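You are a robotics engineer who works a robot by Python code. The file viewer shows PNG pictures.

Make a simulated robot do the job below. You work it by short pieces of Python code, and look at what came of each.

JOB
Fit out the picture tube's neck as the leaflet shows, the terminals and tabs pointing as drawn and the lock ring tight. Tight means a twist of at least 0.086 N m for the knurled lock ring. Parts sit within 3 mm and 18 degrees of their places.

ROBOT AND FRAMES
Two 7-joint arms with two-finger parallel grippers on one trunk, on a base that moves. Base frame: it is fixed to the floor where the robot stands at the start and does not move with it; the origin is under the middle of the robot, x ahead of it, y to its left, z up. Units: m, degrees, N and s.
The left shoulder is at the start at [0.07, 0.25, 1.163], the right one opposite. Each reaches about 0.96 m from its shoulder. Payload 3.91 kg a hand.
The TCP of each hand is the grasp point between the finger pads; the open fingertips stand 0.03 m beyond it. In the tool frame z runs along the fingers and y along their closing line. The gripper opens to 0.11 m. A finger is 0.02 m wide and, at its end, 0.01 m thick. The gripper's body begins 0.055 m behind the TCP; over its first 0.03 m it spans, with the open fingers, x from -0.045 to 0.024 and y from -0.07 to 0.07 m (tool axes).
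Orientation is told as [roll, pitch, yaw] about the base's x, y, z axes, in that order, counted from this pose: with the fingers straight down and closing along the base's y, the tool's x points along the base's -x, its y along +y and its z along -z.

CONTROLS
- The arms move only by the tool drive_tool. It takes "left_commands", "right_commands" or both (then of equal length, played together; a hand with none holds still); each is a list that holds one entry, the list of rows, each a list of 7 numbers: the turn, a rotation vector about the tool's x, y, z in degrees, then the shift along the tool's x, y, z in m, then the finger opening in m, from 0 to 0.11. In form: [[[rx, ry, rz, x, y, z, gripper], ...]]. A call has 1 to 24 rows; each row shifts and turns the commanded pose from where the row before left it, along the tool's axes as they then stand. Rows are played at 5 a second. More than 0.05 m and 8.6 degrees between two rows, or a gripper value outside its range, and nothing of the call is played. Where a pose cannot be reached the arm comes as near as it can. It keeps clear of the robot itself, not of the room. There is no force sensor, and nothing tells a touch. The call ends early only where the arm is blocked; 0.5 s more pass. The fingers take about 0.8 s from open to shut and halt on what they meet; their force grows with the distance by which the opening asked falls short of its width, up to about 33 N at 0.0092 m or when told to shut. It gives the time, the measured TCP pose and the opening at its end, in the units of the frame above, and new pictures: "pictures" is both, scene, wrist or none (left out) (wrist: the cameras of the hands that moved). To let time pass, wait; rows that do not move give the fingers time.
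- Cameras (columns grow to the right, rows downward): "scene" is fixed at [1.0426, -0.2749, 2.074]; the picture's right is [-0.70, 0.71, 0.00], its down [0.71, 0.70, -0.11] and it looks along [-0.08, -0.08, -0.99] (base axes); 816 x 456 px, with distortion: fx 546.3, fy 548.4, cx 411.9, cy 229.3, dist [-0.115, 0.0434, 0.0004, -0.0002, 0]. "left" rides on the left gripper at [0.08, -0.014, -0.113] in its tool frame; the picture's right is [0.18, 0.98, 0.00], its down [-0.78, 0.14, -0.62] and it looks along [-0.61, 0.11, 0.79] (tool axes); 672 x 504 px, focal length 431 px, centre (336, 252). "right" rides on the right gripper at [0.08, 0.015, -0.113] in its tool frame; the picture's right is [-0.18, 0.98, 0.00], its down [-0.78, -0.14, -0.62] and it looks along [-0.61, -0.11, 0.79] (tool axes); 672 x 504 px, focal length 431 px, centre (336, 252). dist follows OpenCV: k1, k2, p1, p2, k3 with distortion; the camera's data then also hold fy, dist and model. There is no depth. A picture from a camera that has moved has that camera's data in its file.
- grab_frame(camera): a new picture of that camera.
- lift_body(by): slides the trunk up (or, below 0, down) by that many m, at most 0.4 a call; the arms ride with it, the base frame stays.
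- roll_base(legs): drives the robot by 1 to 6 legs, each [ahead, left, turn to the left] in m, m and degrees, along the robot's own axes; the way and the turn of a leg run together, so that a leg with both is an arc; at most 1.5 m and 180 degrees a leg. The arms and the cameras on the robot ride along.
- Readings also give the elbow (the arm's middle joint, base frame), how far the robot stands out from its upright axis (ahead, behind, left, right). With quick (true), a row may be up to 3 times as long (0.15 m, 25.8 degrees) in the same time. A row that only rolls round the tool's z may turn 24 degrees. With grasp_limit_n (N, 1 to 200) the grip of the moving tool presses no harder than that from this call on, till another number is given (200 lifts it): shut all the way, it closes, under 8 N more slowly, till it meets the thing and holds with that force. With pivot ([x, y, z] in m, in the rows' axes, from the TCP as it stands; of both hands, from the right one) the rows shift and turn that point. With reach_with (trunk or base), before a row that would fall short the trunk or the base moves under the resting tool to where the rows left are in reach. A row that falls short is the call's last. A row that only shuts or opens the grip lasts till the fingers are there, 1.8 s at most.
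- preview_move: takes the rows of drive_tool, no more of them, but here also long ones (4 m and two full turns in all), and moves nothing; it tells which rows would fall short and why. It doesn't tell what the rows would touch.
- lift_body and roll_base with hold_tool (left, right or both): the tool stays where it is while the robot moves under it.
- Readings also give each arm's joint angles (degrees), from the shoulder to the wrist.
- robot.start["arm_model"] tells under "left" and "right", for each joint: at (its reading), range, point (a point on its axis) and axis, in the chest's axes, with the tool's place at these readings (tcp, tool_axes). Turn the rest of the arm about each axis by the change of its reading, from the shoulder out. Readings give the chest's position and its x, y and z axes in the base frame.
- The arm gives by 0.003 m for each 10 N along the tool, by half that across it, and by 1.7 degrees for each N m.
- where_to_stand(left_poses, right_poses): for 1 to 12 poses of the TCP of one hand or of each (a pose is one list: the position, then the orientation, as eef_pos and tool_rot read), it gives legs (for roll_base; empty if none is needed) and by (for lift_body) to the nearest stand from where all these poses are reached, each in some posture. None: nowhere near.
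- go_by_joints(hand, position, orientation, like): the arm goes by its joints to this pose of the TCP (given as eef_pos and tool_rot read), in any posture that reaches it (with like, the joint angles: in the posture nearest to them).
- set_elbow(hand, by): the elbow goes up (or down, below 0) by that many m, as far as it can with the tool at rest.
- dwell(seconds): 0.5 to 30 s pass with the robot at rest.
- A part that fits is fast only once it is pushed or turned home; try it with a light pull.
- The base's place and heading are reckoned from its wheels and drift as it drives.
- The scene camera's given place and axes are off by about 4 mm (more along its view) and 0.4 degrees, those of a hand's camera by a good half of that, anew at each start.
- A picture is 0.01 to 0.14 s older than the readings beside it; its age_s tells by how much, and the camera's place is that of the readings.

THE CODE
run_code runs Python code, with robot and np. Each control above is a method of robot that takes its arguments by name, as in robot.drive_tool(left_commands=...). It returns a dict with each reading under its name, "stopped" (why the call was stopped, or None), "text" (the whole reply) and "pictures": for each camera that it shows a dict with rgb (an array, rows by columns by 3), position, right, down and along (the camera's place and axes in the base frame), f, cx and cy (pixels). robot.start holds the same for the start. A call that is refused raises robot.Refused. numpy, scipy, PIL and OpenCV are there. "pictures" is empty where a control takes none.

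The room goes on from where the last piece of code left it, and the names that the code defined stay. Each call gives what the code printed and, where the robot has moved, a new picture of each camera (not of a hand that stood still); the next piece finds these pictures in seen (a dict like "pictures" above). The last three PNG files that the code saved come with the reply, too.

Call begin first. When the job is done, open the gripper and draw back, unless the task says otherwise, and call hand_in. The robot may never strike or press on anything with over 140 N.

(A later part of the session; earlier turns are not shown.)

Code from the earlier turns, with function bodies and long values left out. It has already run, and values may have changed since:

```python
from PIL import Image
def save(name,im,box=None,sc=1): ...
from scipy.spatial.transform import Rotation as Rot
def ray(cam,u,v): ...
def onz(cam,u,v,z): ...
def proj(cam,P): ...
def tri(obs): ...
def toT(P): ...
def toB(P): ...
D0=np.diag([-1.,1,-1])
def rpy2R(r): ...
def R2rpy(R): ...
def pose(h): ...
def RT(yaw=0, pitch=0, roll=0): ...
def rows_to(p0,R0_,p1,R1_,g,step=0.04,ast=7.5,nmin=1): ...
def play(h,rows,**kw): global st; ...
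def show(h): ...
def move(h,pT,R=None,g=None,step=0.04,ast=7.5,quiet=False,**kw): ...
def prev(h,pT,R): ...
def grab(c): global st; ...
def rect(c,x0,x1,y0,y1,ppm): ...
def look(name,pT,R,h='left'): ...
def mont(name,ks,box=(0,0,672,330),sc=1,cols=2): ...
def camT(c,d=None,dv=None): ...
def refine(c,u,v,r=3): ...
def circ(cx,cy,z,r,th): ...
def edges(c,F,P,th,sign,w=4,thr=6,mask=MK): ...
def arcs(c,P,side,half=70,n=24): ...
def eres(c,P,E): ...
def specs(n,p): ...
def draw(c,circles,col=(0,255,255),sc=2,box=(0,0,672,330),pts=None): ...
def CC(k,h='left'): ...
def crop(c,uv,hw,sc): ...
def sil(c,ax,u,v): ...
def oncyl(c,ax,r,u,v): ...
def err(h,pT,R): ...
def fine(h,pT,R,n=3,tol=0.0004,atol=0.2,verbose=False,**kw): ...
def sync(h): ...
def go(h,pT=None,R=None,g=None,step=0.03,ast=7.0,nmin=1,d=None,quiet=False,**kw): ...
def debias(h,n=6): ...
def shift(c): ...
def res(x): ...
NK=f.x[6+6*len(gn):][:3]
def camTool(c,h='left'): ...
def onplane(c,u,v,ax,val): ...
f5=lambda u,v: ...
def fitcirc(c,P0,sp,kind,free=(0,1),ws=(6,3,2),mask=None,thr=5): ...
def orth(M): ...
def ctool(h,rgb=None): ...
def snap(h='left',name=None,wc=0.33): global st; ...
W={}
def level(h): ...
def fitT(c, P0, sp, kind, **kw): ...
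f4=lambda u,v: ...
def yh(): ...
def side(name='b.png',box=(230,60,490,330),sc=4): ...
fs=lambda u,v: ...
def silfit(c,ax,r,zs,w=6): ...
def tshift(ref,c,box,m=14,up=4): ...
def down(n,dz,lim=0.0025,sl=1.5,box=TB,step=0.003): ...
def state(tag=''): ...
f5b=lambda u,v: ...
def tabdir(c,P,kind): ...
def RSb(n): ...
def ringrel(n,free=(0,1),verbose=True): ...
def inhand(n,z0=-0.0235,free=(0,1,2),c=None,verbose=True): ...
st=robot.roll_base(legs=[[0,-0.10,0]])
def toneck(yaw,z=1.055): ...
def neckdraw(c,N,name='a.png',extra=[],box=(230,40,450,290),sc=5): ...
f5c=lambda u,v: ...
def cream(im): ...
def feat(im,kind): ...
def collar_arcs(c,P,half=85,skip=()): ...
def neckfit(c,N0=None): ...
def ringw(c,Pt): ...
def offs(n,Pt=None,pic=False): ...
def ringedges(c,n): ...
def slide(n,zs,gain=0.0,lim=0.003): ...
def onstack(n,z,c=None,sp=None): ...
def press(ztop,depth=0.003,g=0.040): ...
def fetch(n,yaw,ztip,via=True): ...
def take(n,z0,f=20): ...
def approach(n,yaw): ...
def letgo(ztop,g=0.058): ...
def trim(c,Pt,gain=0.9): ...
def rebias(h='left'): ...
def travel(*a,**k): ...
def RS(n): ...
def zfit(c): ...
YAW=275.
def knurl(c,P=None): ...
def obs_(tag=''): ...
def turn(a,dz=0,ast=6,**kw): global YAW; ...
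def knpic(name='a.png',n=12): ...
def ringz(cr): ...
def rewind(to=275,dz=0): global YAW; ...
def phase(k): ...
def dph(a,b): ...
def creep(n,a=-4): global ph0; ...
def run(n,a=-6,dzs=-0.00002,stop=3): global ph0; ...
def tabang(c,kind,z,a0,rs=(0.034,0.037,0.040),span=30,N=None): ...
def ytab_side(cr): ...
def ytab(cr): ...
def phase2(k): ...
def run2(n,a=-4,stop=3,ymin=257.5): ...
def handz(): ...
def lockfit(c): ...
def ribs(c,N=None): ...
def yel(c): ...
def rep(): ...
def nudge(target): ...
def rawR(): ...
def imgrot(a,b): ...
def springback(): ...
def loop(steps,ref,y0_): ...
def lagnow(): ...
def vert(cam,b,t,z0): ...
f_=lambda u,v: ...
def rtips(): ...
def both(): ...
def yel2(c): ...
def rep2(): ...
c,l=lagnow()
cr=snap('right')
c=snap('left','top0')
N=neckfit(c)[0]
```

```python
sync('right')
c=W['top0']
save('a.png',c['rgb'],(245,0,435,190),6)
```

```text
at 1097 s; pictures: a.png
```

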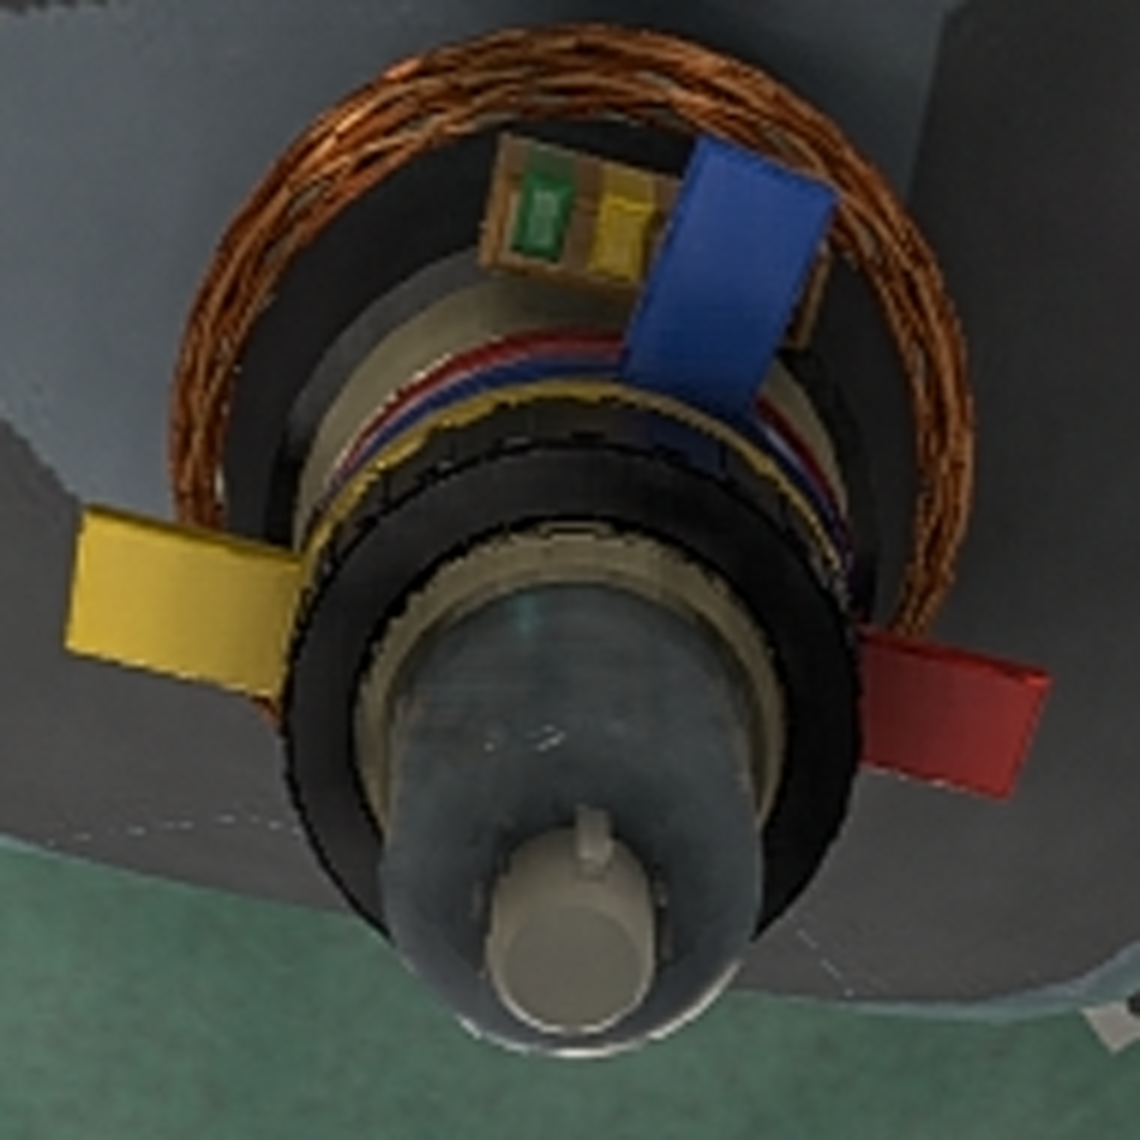

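```python
f_=lambda u,v:(245+(u+0.5)/6-0.5,(v+0.5)/6-0.5)
def hd(a,b): d=b-a;return round(float(np.degrees(np.arctan2(d[1],d[0]))%360),1)
post=onz(c,*f_(570,965),1.0147);print('post',post)
for nm,z,pts in[('blue',0.9535,[(626,360),(697,140),(838,193),(752,410)]),('yellow',0.9607,[(298,568),(83,513),(66,647),(280,700)]),('red',0.9462,[(862,640),(1047,682),(1008,800),(858,765)])]:
    P=[onz(c,*f_(*p),z) for p in pts];print(nm,'edges',hd(P[0],P[1]),hd(P[3],P[2]),'tip',hd(post,(P[1]+P[2])/2),np.linalg.norm(((P[1]+P[2])/2-post)[:2]).round(4))
P=[onz(c,*f_(*p),0.938) for p in[(479,265),(808,350)]];print('terminals',hd(P[0],P[1])+90,hd(post,(P[0]+P[1])/2))
print('key',hd(post,onz(c,*f_(596,870),1.012)))
```

```text
post [0.9256 0.6504 1.0147]
blue edges 172.2 170.0 tip 168.8 0.043
yellow edges 265.9 265.9 tip 268.0 0.0436
red edges 87.6 86.9 tip 86.6 0.0445
terminals 176.8 176.1
key 173.4
at 1097 s; pictures: none, as the robot has not moved
```

```python
def rpyB(R): return [float(x) for x in Rot.from_matrix(R@D0.T).as_euler('xyz',degrees=True)]
print(st['right_tool_rot'] if 'right_tool_rot' in st else [k for k in st.keys()], rpyB(pose('right')[1]))
for p,R in[([0.84,0.20,1.15],RT(50,-40)),([0.86,0.18,1.15],RT(45,-45)),([0.92,0.22,1.14],RT(55,-50))]:
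    prev('right',p,R)
```

```text
[1.0, -51.5, 2.3] [0.9999999999999998, -51.49999999999999, 2.3]
right hand would fall short: row 1, 2 (row 1: joint 3, 5 at its end (1 is at the shoulder); short by 0.066 m and 13.0 degrees; another posture of the arm reaches the last pose; with reach_with the robot looks for a place from which the rows are in reach)
right hand would fall short: row 1, 2 (row 1: joint 3, 5 at its end (1 is at the shoulder); short by 0.072 m and 13.0 degrees; another posture of the arm reaches the last pose; with reach_with the robot looks for a place from which the rows are in reach)
right hand would fall short: row 1, 2 (row 1: joint 3, 5 at its end (1 is at the shoulder); short by 0.05 m and 8.0 degrees; another posture of the arm reaches the last pose; with reach_with the robot looks for a place from which the rows are in reach)
at 1097 s; pictures: scene
```

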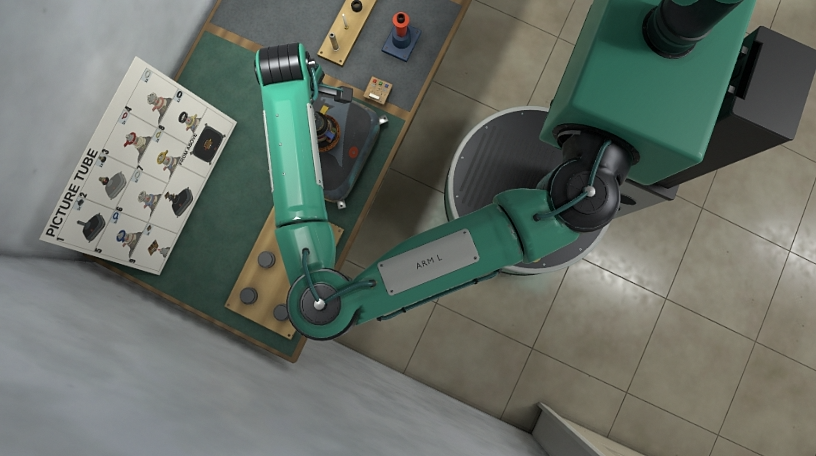

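```python
Rp=RT(42,-38)
st=robot.go_by_joints(hand='right',position=[float(x) for x in toB(np.array([0.82,0.24,1.17]))],orientation=rpyB(Rp),like=[48,25,-60,120,-135,75,-150])
print(st['stopped']);sync('right');show('right');show('left')
```

```text
None
right T [0.8196 0.2392 1.1705] rpyT [ -0.1 -38.   41.8] open 0.0803 elbT [ 0.622 -0.195  1.299] q [100.1, 65.2, -88.7, 140.6, -102.6, 62.5, -140.4]
left T [0.9265 0.6487 1.0718] rpyT [-0.2 -0.2  0.2] open 0.0801 elbT [0.705 0.949 1.268] q [91.3, 48.9, -91.7, 106.9, -89.5, 88.7, -122.5]
at 1100 s; pictures: scene, right
```

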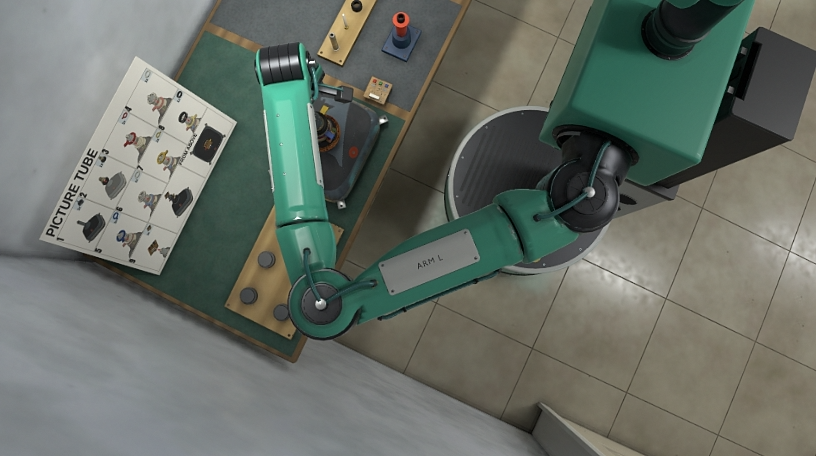

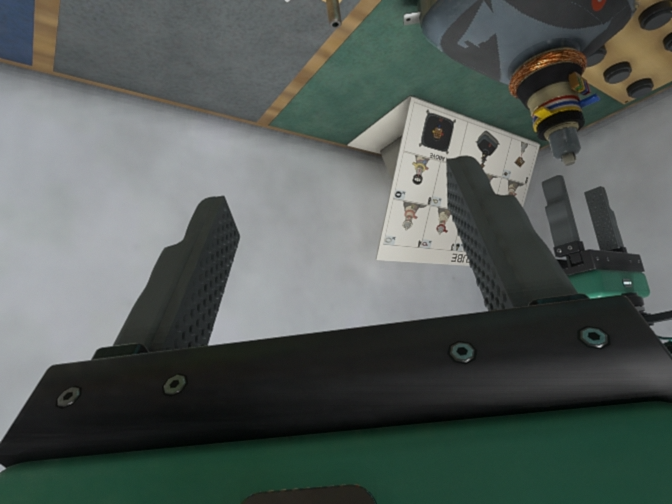

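```python
travel([0.88,0.485,1.06],RT(0),step=0.02,ast=6,chunk=0.2)
travel([0.88,0.48,0.92],RT(0),step=0.015,ast=6,chunk=0.2);level('left')
c=snap('left','b0');save('a.png',c['rgb'],None,2);show('left')
```

```text
l cmd [0.88  0.485 1.06 ] err mm [ 0.4  1.  -1. ] deg [0.  0.  0.1] elb [0.79 0.85 1.26] open 0.0801 q7 -100.9
l cmd [0.88 0.48 0.92] err mm [-1.   0.4  0.4] deg [0.  0.  0.1] elb [0.79 0.83 1.19] open 0.0801 q7 -101.2
left T [0.8791 0.4804 0.9207] rpyT [0.  0.  0.1] open 0.0801 elbT [0.787 0.833 1.193] q [79.2, 27.7, -99.9, 104.6, -103.5, 78.1, -101.2]
at 1107 s; pictures: scene, left, a.png
```

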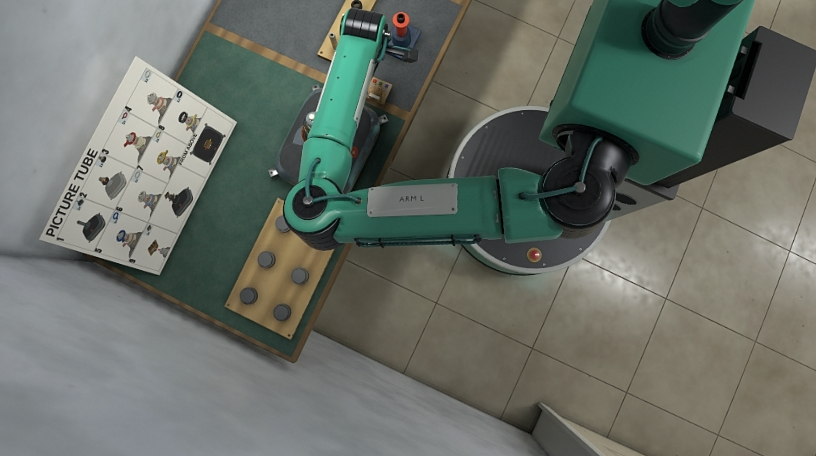

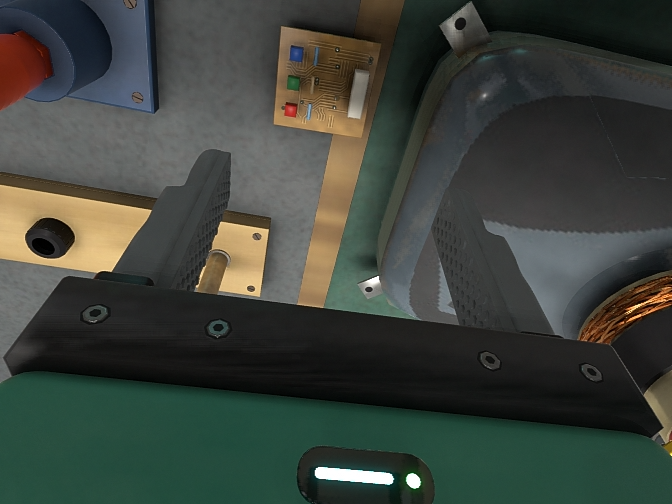

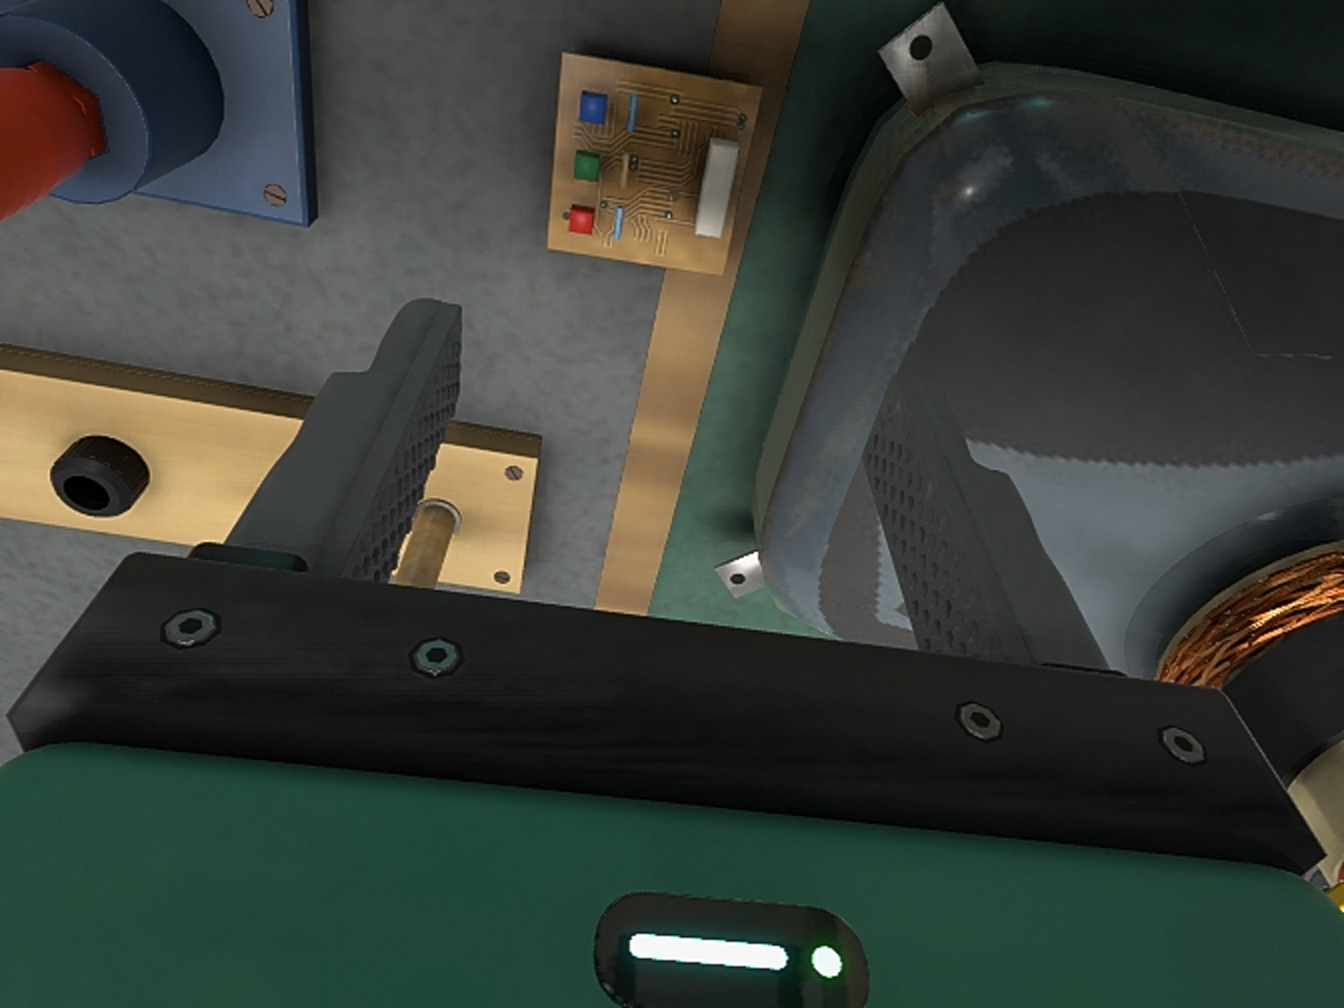

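```python
st=robot.set_elbow(hand='left',by=0.12);print(st['text'][:300]);show('left')
rebias()
go('left',[0.82,0.475,0.90],step=0.012)
c=snap('left','b1');save('a.png',c['rgb'],(200,100,460,300),5);show('left')
save('b.png',W['b0']['rgb'],(240,0,440,160),6)
```

```text
clock: 1108.2
left_eef_pos: [0.7467, -0.6684, 0.9208]
left_tool_rot: [0.0, 0.0, -70.4]
left_opening: 0.0801
left_joint angles: [98.8, 20.3, -124.7, 104.6, -89.7, 57.3, -98.7]
left_elbow: [1.013, -0.4973, 1.3115]
right_eef_pos: [0.4988, -0.692, 1.1699]
right_tool_rot: [0.0, -38.0, -28.7]
right_openin
left T [0.8793 0.4808 0.9208] rpyT [0.  0.  0.1] open 0.0801 elbT [0.807 0.789 1.312] q [98.8, 20.3, -124.7, 104.6, -89.7, 57.3, -98.7]
l cmd [0.82  0.475 0.9  ] err mm [-1.1 -0.9 -0.7] deg [ 0.  -0.1  0.1] elb [0.81 0.78 1.3 ] open 0.0801 q7 -87.0
left T [0.8195 0.4742 0.8996] rpyT [0.  0.  0.1] open 0.0801 elbT [0.808 0.779 1.304] q [98.4, 19.1, -127.2, 112.8, -96.5, 55.3, -87.2]
at 1111 s; pictures: scene, left, a.png, b.png
```

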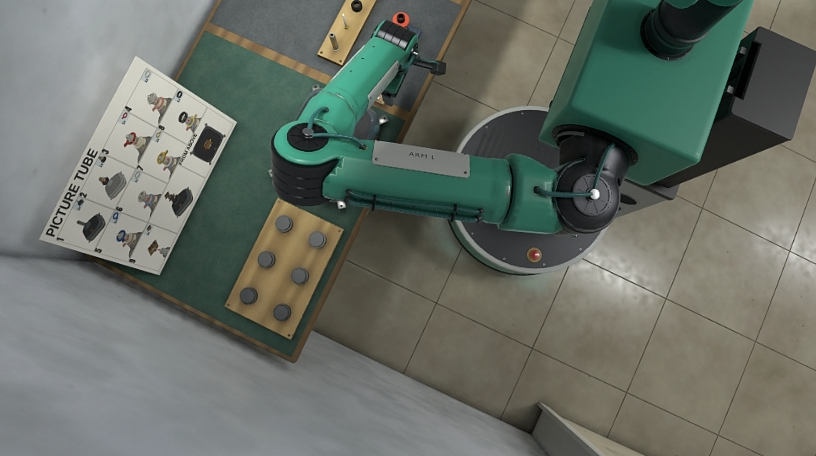

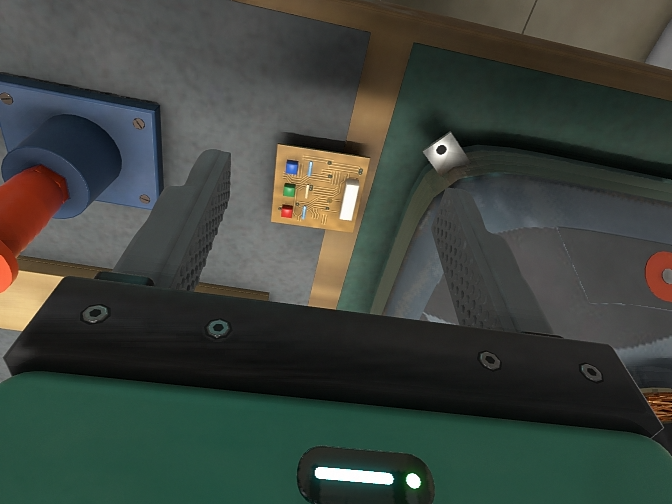

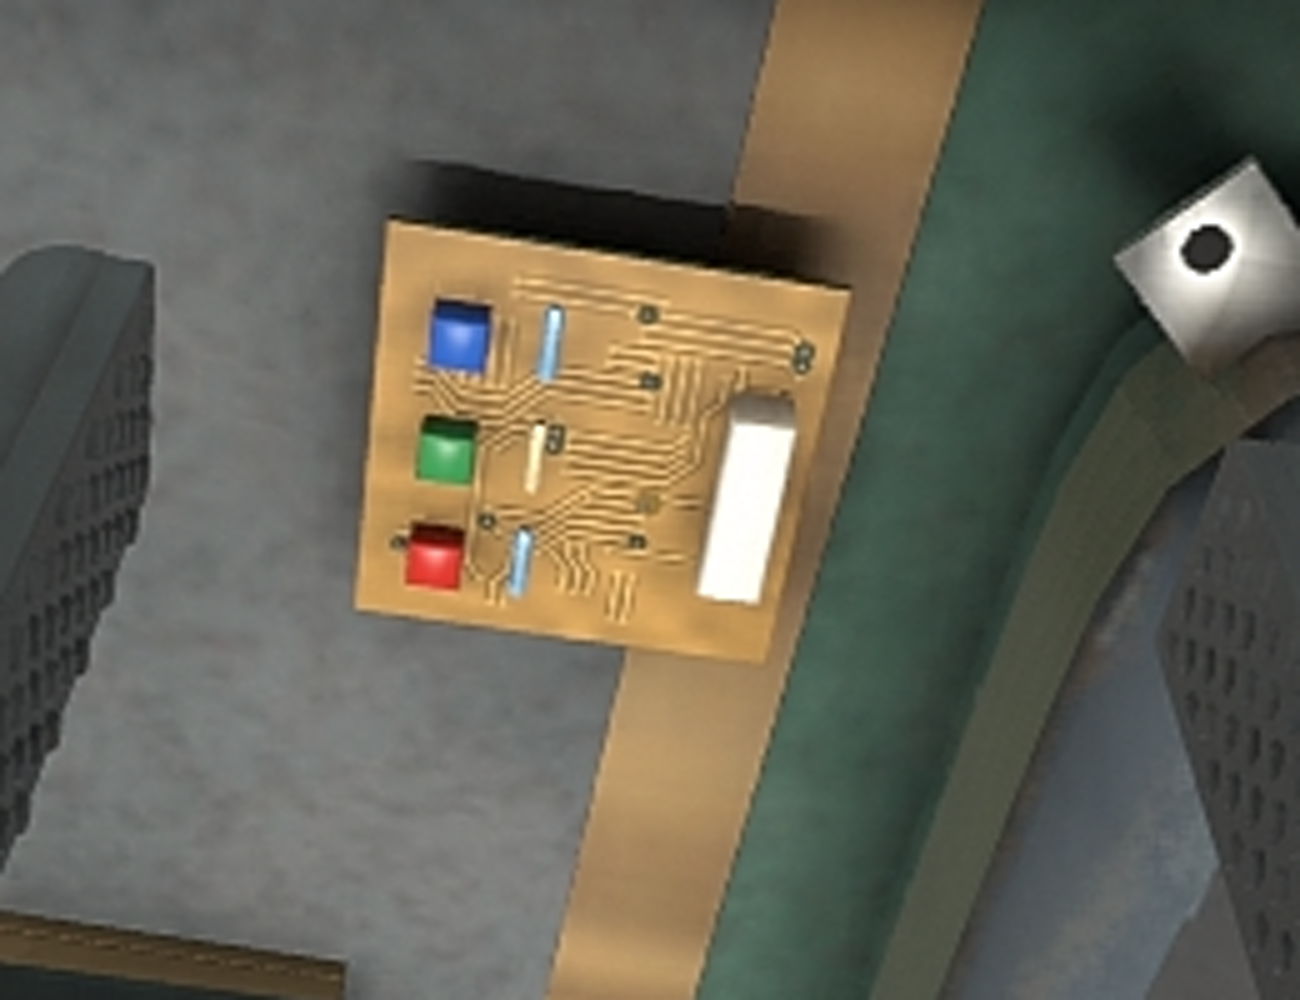

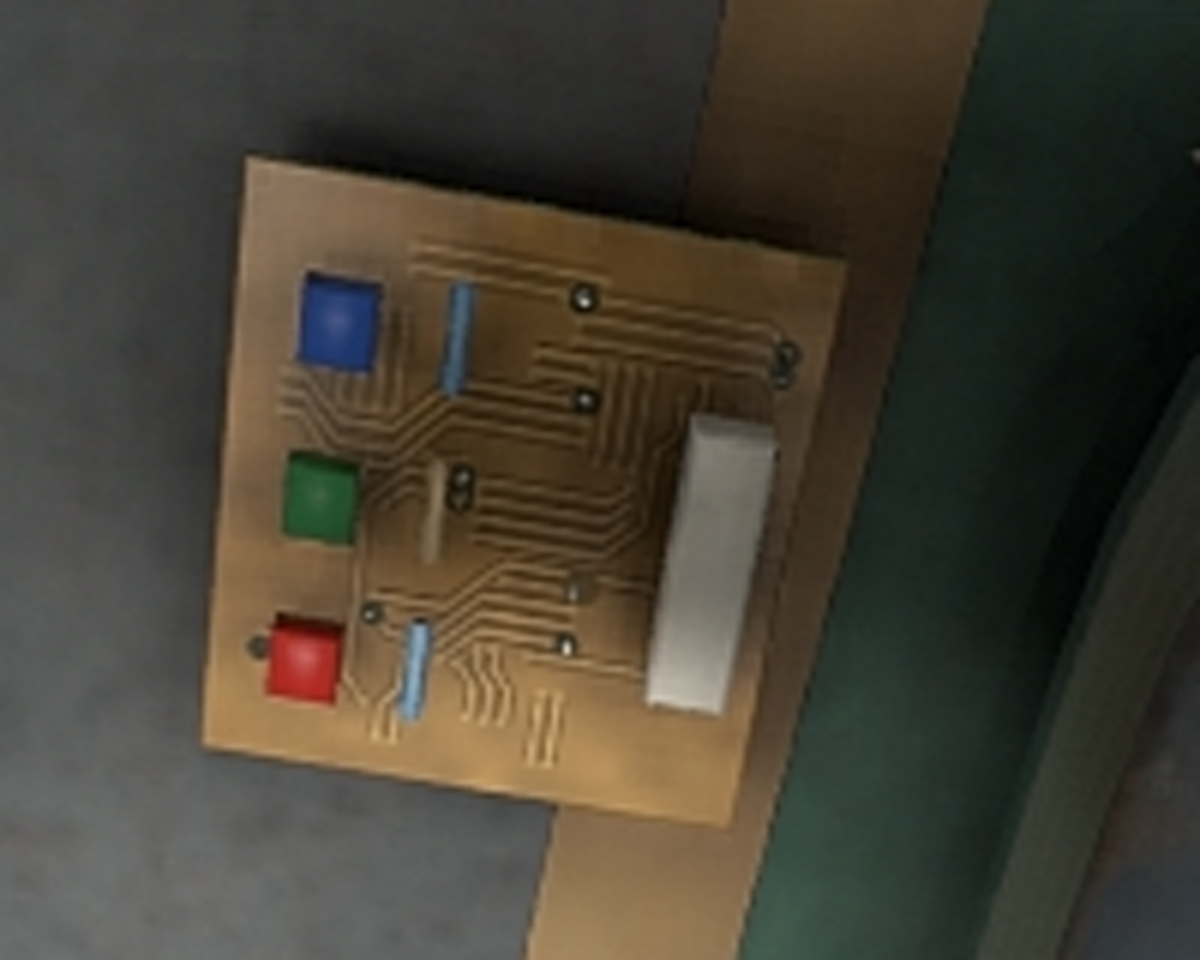

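```python
def fb(box,sc): return lambda u,v:(box[0]+(u+0.5)/sc-0.5,box[1]+(v+0.5)/sc-0.5)
f0,f1=fb((240,0),6),fb((200,100),5)
A=[(247,155),(848,262),(729,827),(203,746),(647,703),(719,714),(300,675)]
B=[(388,219),(852,290),(764,663),(355,608),(697,595),(757,603),(433,563)]
PB=[]
for a,b in zip(A,B):
    P,r=tri([(W['b0'],*f0(*a)),(W['b1'],*f1(*b))]);print(P.round(4),r);PB.append(P)
PB=np.array(PB)
print('centre',PB[:4].mean(0),[np.linalg.norm(PB[i]-PB[(i+1)%4]).round(4) for i in range(4)],[hd(PB[i],PB[(i+1)%4]) for i in range(4)])
print('ear',tri([(W['b0'],460,23.5),(W['b1'],441,149.5)]),tri([(W['b0'],439,25),(W['b1'],423,151.5)]))
for z in(0.77,0.79,0.81):print(z,[onz(W['b0'],u,v,z).round(3) for u,v in[(420,100),(400,160)]])
print('orange base',tri([(W['b0'],137,97),(W['b1'],145,199)]))
```

```text
[0.849  0.4436 0.7726] [0.0, 0.0]
[0.848  0.4996 0.7728] [0.0001, 0.0001]
[0.9039 0.5001 0.7731] [0.0, 0.0]
[0.905  0.4444 0.7728] [0.0001, 0.0001]
[0.8893 0.4882 0.7812] [0.0001, 0.0001]
[0.889  0.4958 0.7814] [0.0002, 0.0002]
[0.8953 0.4538 0.7738] [0.0001, 0.0001]
centre [0.8764 0.4719 0.7728] [np.float64(0.056), np.float64(0.0558), np.float64(0.0557), np.float64(0.056)] [91.0, 0.6, 271.1, 180.9]
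ear (array([0.8287, 0.5347, 0.7892]), [0.0, 0.0]) (array([0.831 , 0.5244, 0.7909]), [0.0003, 0.0003])
0.77 [array([0.875, 0.531, 0.77 ]), array([0.916, 0.529, 0.77 ])]
0.79 [array([0.869, 0.526, 0.79 ]), array([0.907, 0.525, 0.79 ])]
0.81 [array([0.863, 0.521, 0.81 ]), array([0.898, 0.52 , 0.81 ])]
orange base (array([0.9034, 0.3618, 0.771 ]), [0.0002, 0.0002])
at 1111 s; pictures: none, as the robot has not moved
```

```python
s=robot.grab_frame(camera='scene')['pictures']['scene']
c=W['b1'];pts=np.array([toB(c['position']+np.array([dx,0,0])) for dx in(0.03,0,-0.01,-0.02,-0.03)]+[toB(np.array([0.8913,0.3414,0.908]))])
Image.fromarray(draw(s,[],sc=8,box=(360,0,480,110),pts=pts)).save('a.png')
print(c['position'])
# orange flange from the two hand views
save('b.png',W['b1']['rgb'],(0,60,200,320),4)
```

```text
[0.7379 0.46   1.0134]
at 1111 s; pictures: a.png, b.png
```

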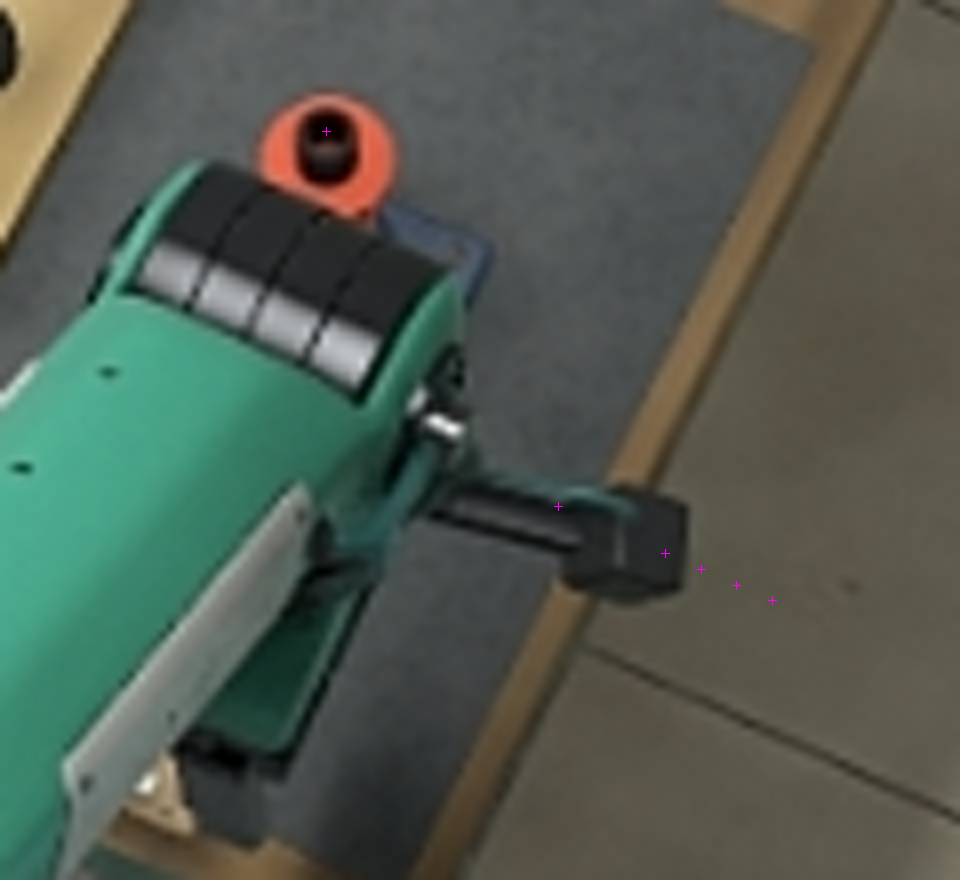

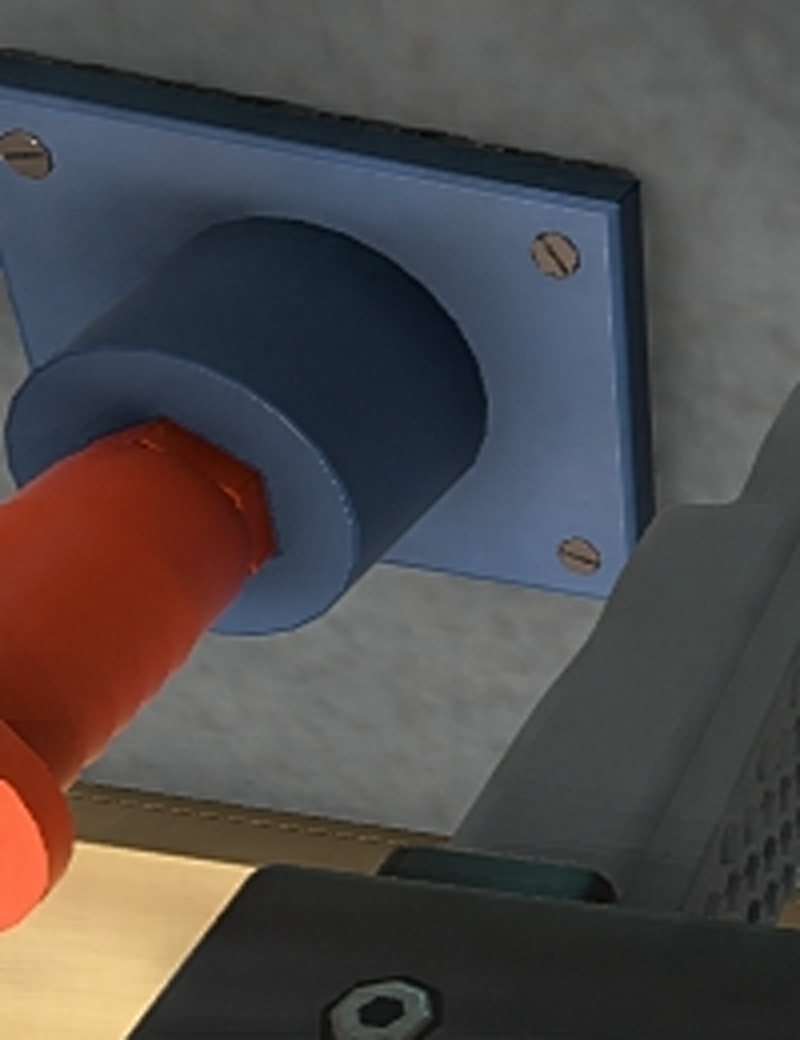

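```python
go('left',[0.86,0.475,0.93],step=0.012)
go('left',[0.8764,0.4719,0.93],RT(90.9),step=0.012,ast=6,g=0.072);YAW=90.9
go('left',[0.8764,0.4719,0.875],step=0.008);level('left');show('left')
c=snap('left','b2');Image.fromarray(draw(c,[],sc=4,box=(190,0,500,260),pts=PB[:4])).save('a.png')
```

```text
l cmd [0.86  0.475 0.93 ] err mm [-0.8 -0.8 -0.7] deg [0.  0.  0.1] elb [0.81 0.79 1.32] open 0.0801 q7 -95.3
l cmd [0.8764 0.4719 0.93  ] err mm [ 2.1 -0.7 -0.2] deg [0.1 0.  0.2] elb [0.81 0.78 1.32] open 0.0722 q7 -6.9
l cmd [0.8764 0.4719 0.875 ] err mm [-0.  -0.7 -0.6] deg [ 0.1  0.  -0. ] elb [0.82 0.76 1.29] open 0.0722 q7 -5.9
left T [0.8763 0.4711 0.8746] rpyT [ 0.  -0.1 90.9] open 0.0722 elbT [0.817 0.764 1.285] q [95.3, 17.0, -127.4, 101.6, -92.4, 53.9, -5.9]
at 1118 s; pictures: scene, left, a.png
```

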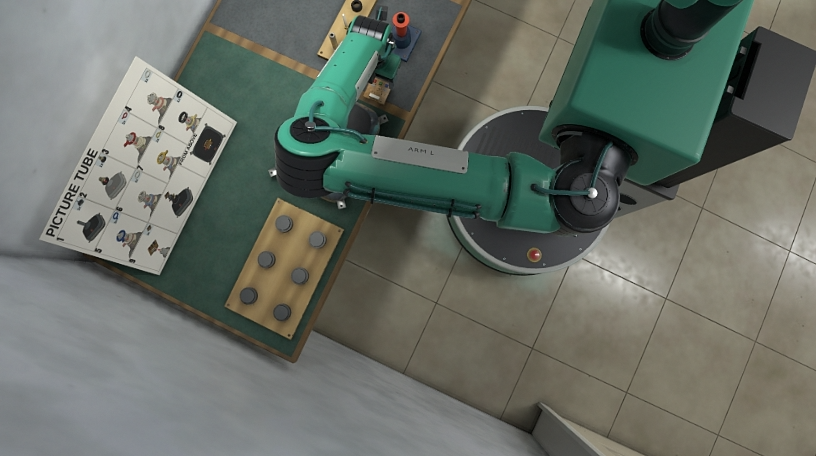

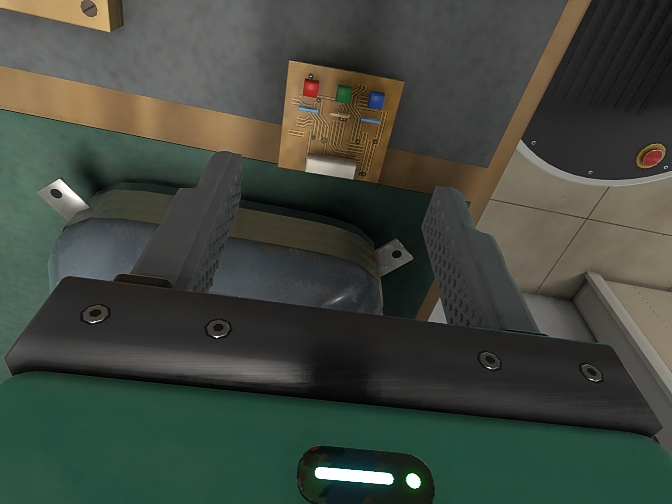

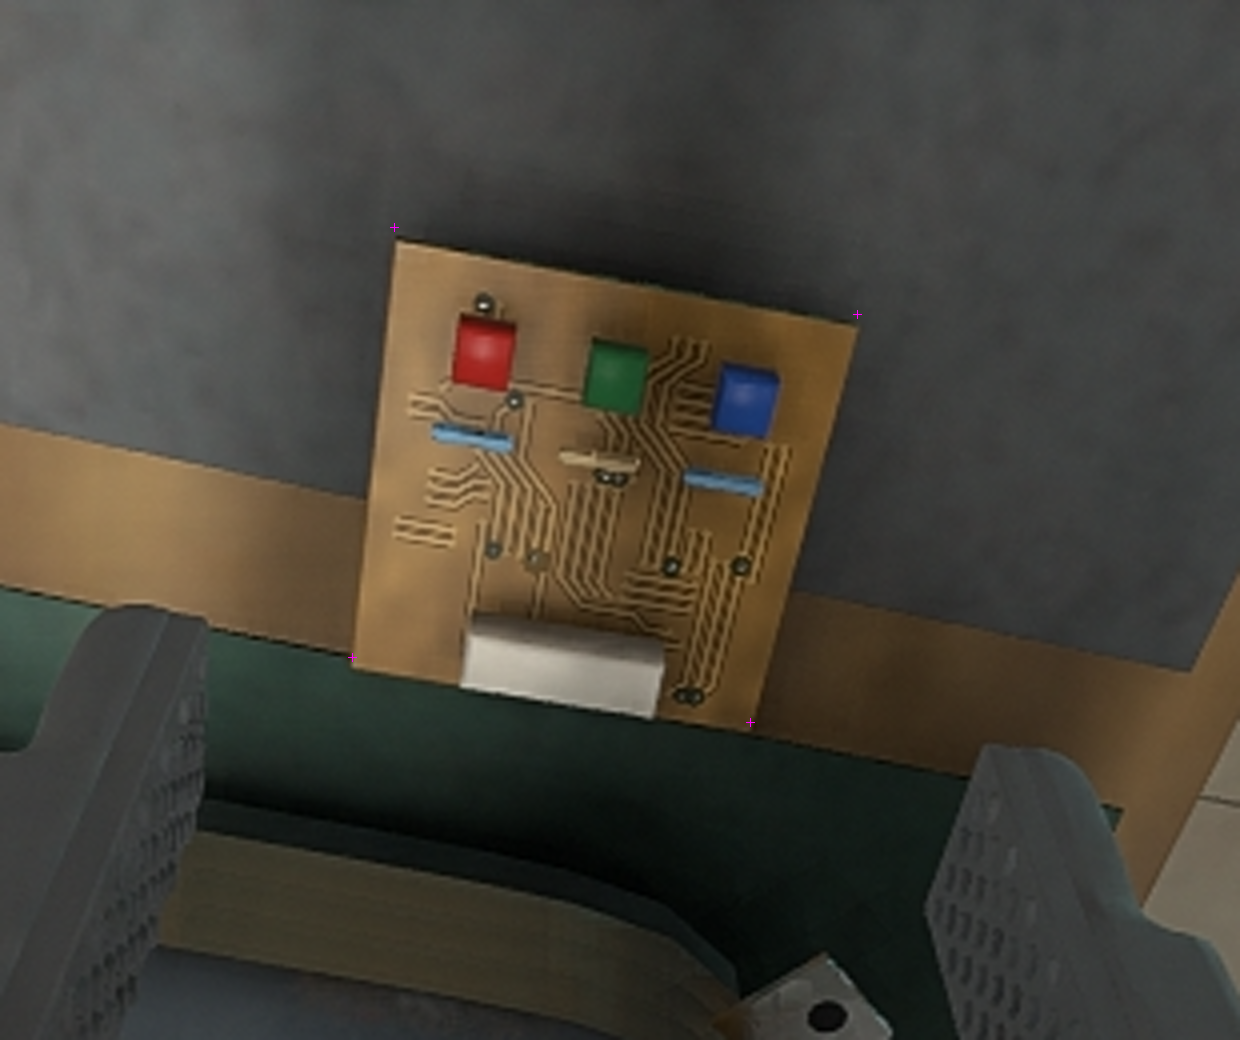

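```python
f2=fb((190,0),4)
C=[(858,326),(752,731),(351,667),(396,239)]
PB=np.array([tri([(W['b0'],*f0(*a)),(W['b1'],*f1(*b)),(W['b2'],*f2(*c_))])[0] for a,b,c_ in zip(A,B,C)])
print(PB,PB.mean(0),[np.linalg.norm(PB[i]-PB[(i+1)%4]).round(4) for i in range(4)],[hd(PB[i],PB[(i+1)%4]) for i in range(4)])
PB2=np.array([tri([(W['b1'],*f1(*b)),(W['b2'],*f2(*c_))])[0] for a,b,c_ in zip(A,B,C)]);print(PB2.mean(0))
print('mat corners',tri([(W['b1'],371,33),(W['b2'],*f2(1192,670))]),tri([(W['b1'],414,43),(W['b2'],*f2(1121,808))]))
def forearm():
    E=toT(st['left_elbow']);p,R=pose('left');Wr=toT(p-0.19*R[:,2]);t=np.linspace(0,1,50)[:,None];S=E+(Wr-E)*t
    return round(float(np.linalg.norm(S-NK,axis=1).min()),3)
print('forearm axis to post',forearm())
```

```text
[[0.8485 0.4439 0.7743]
 [0.8476 0.4995 0.7746]
 [0.9034 0.5002 0.7745]
 [0.9043 0.4447 0.7744]] [0.8759 0.4721 0.7744] [np.float64(0.0556), np.float64(0.0558), np.float64(0.0555), np.float64(0.0557)] [91.0, 0.7, 270.9, 180.8]
[0.8759 0.4723 0.7743]
mat corners (array([0.7837, 0.4863, 0.7585]), [0.0, 0.0]) (array([0.7846, 0.5108, 0.7578]), [0.0002, 0.0002])
forearm axis to post 0.162
at 1118 s; pictures: none, as the robot has not moved
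```

```python
go('left',[0.8759,0.4727,0.83],step=0.008)
go('left',[0.8759,0.4727,0.812],step=0.005)
c=snap('left','b3');print(c['tcp'],forearm())
Image.fromarray(draw(c,[],sc=4,box=(190,60,500,320),pts=PB[:4])).save('a.png')
```

```text
l cmd [0.8759 0.4727 0.83  ] err mm [ 0.8 -0.7  0.4] deg [ 0.1  0.  -0. ] elb [0.82 0.77 1.23] open 0.0722 q7 -6.0
l cmd [0.8759 0.4727 0.812 ] err mm [ 1.5 -1.1 -0.9] deg [ 0.1  0.  -0. ] elb [0.81 0.76 1.22] open 0.0722 q7 -6.1
[0.8762 0.4723 0.811 ] 0.122
at 1122 s; pictures: scene, left, a.png
```

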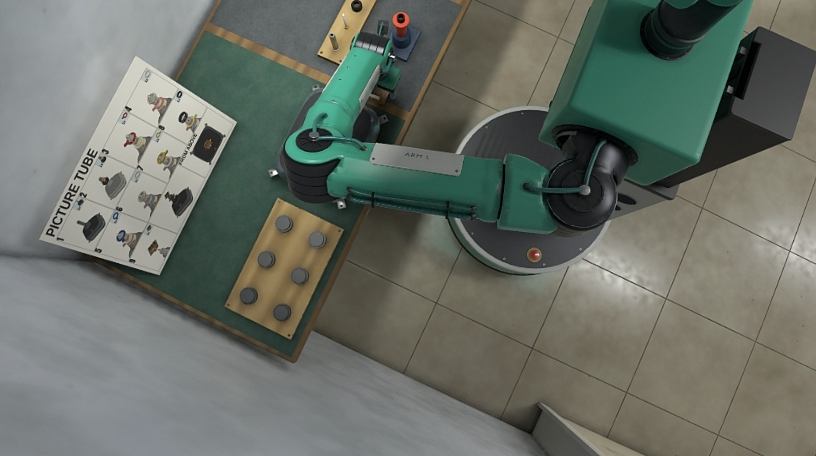

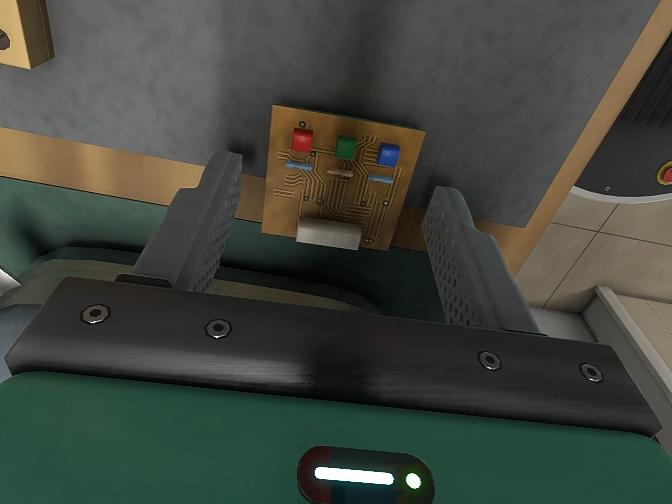

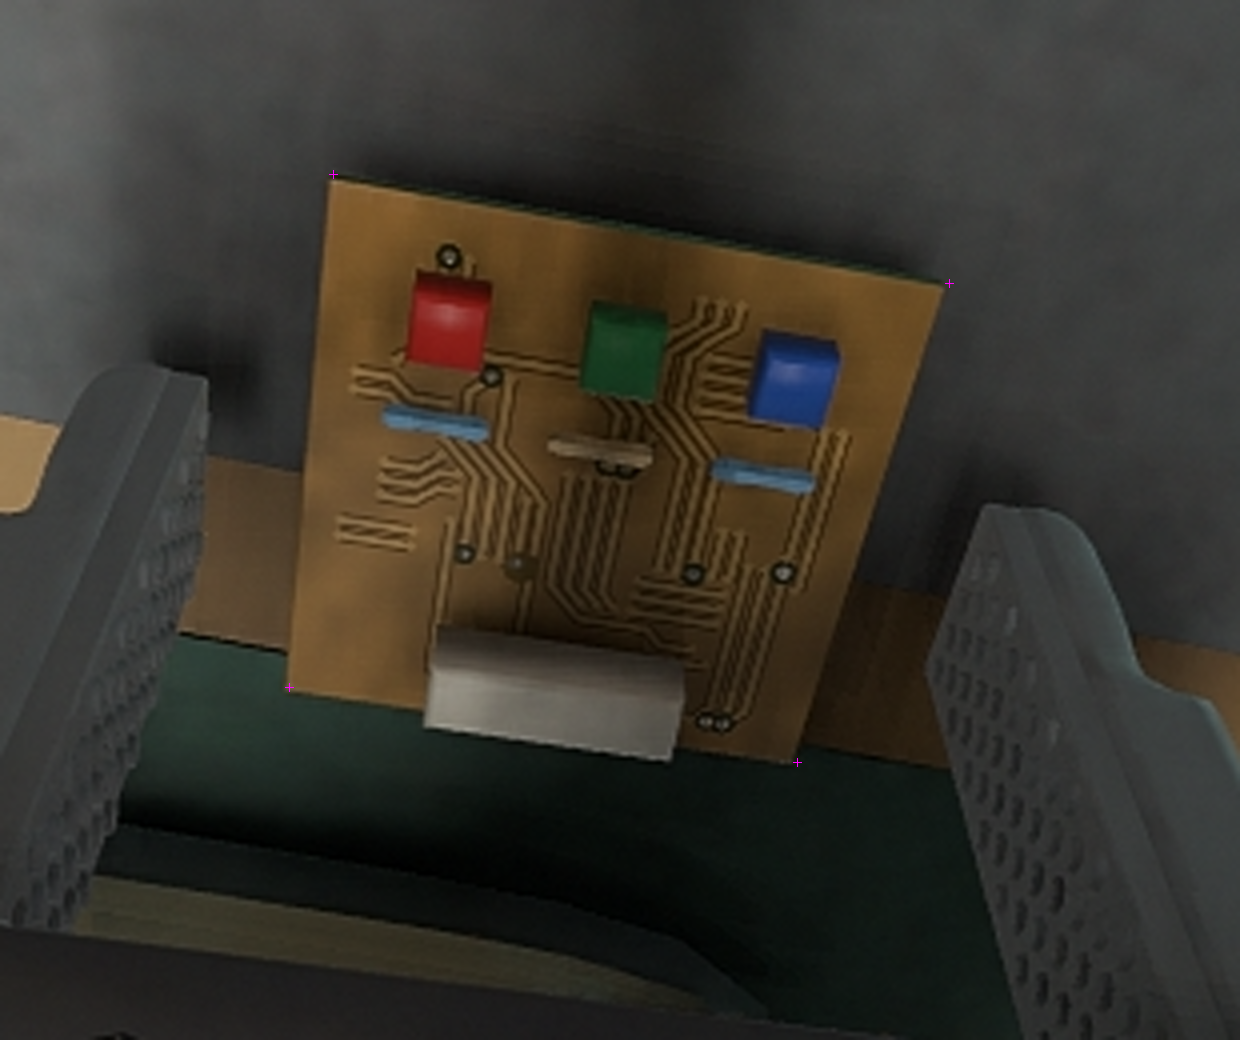

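```python
go('left',[0.8757,0.4727,0.7935],step=0.004)
c=snap('left','b4');print(c['tcp'])
go('left',g=0.061,quiet=True)
go('left',g=0.0,grasp_limit_n=20,quiet=True);go('left',nmin=3)
c=snap('left','b5');print(c['tcp'],st['left_opening'])
Image.fromarray(draw(c,[],sc=4,box=(190,80,500,320),pts=PB[:4])).save('a.png')
```

```text
l cmd [0.8757 0.4727 0.7935] err mm [ 0.9 -0.9 -0.2] deg [ 0.1  0.  -0. ] elb [0.82 0.76 1.21] open 0.0722 q7 -6.2
[0.8765 0.4725 0.7936]
l cmd [0.8757 0.4727 0.7935] err mm [ 0.7 -0.7  0.1] deg [-0.1  0.1 -0.1] elb [0.82 0.76 1.21] open 0.0551 q7 -6.2
[0.8762 0.4723 0.7937] 0.0551
at 1126 s; pictures: scene, left, a.png
```

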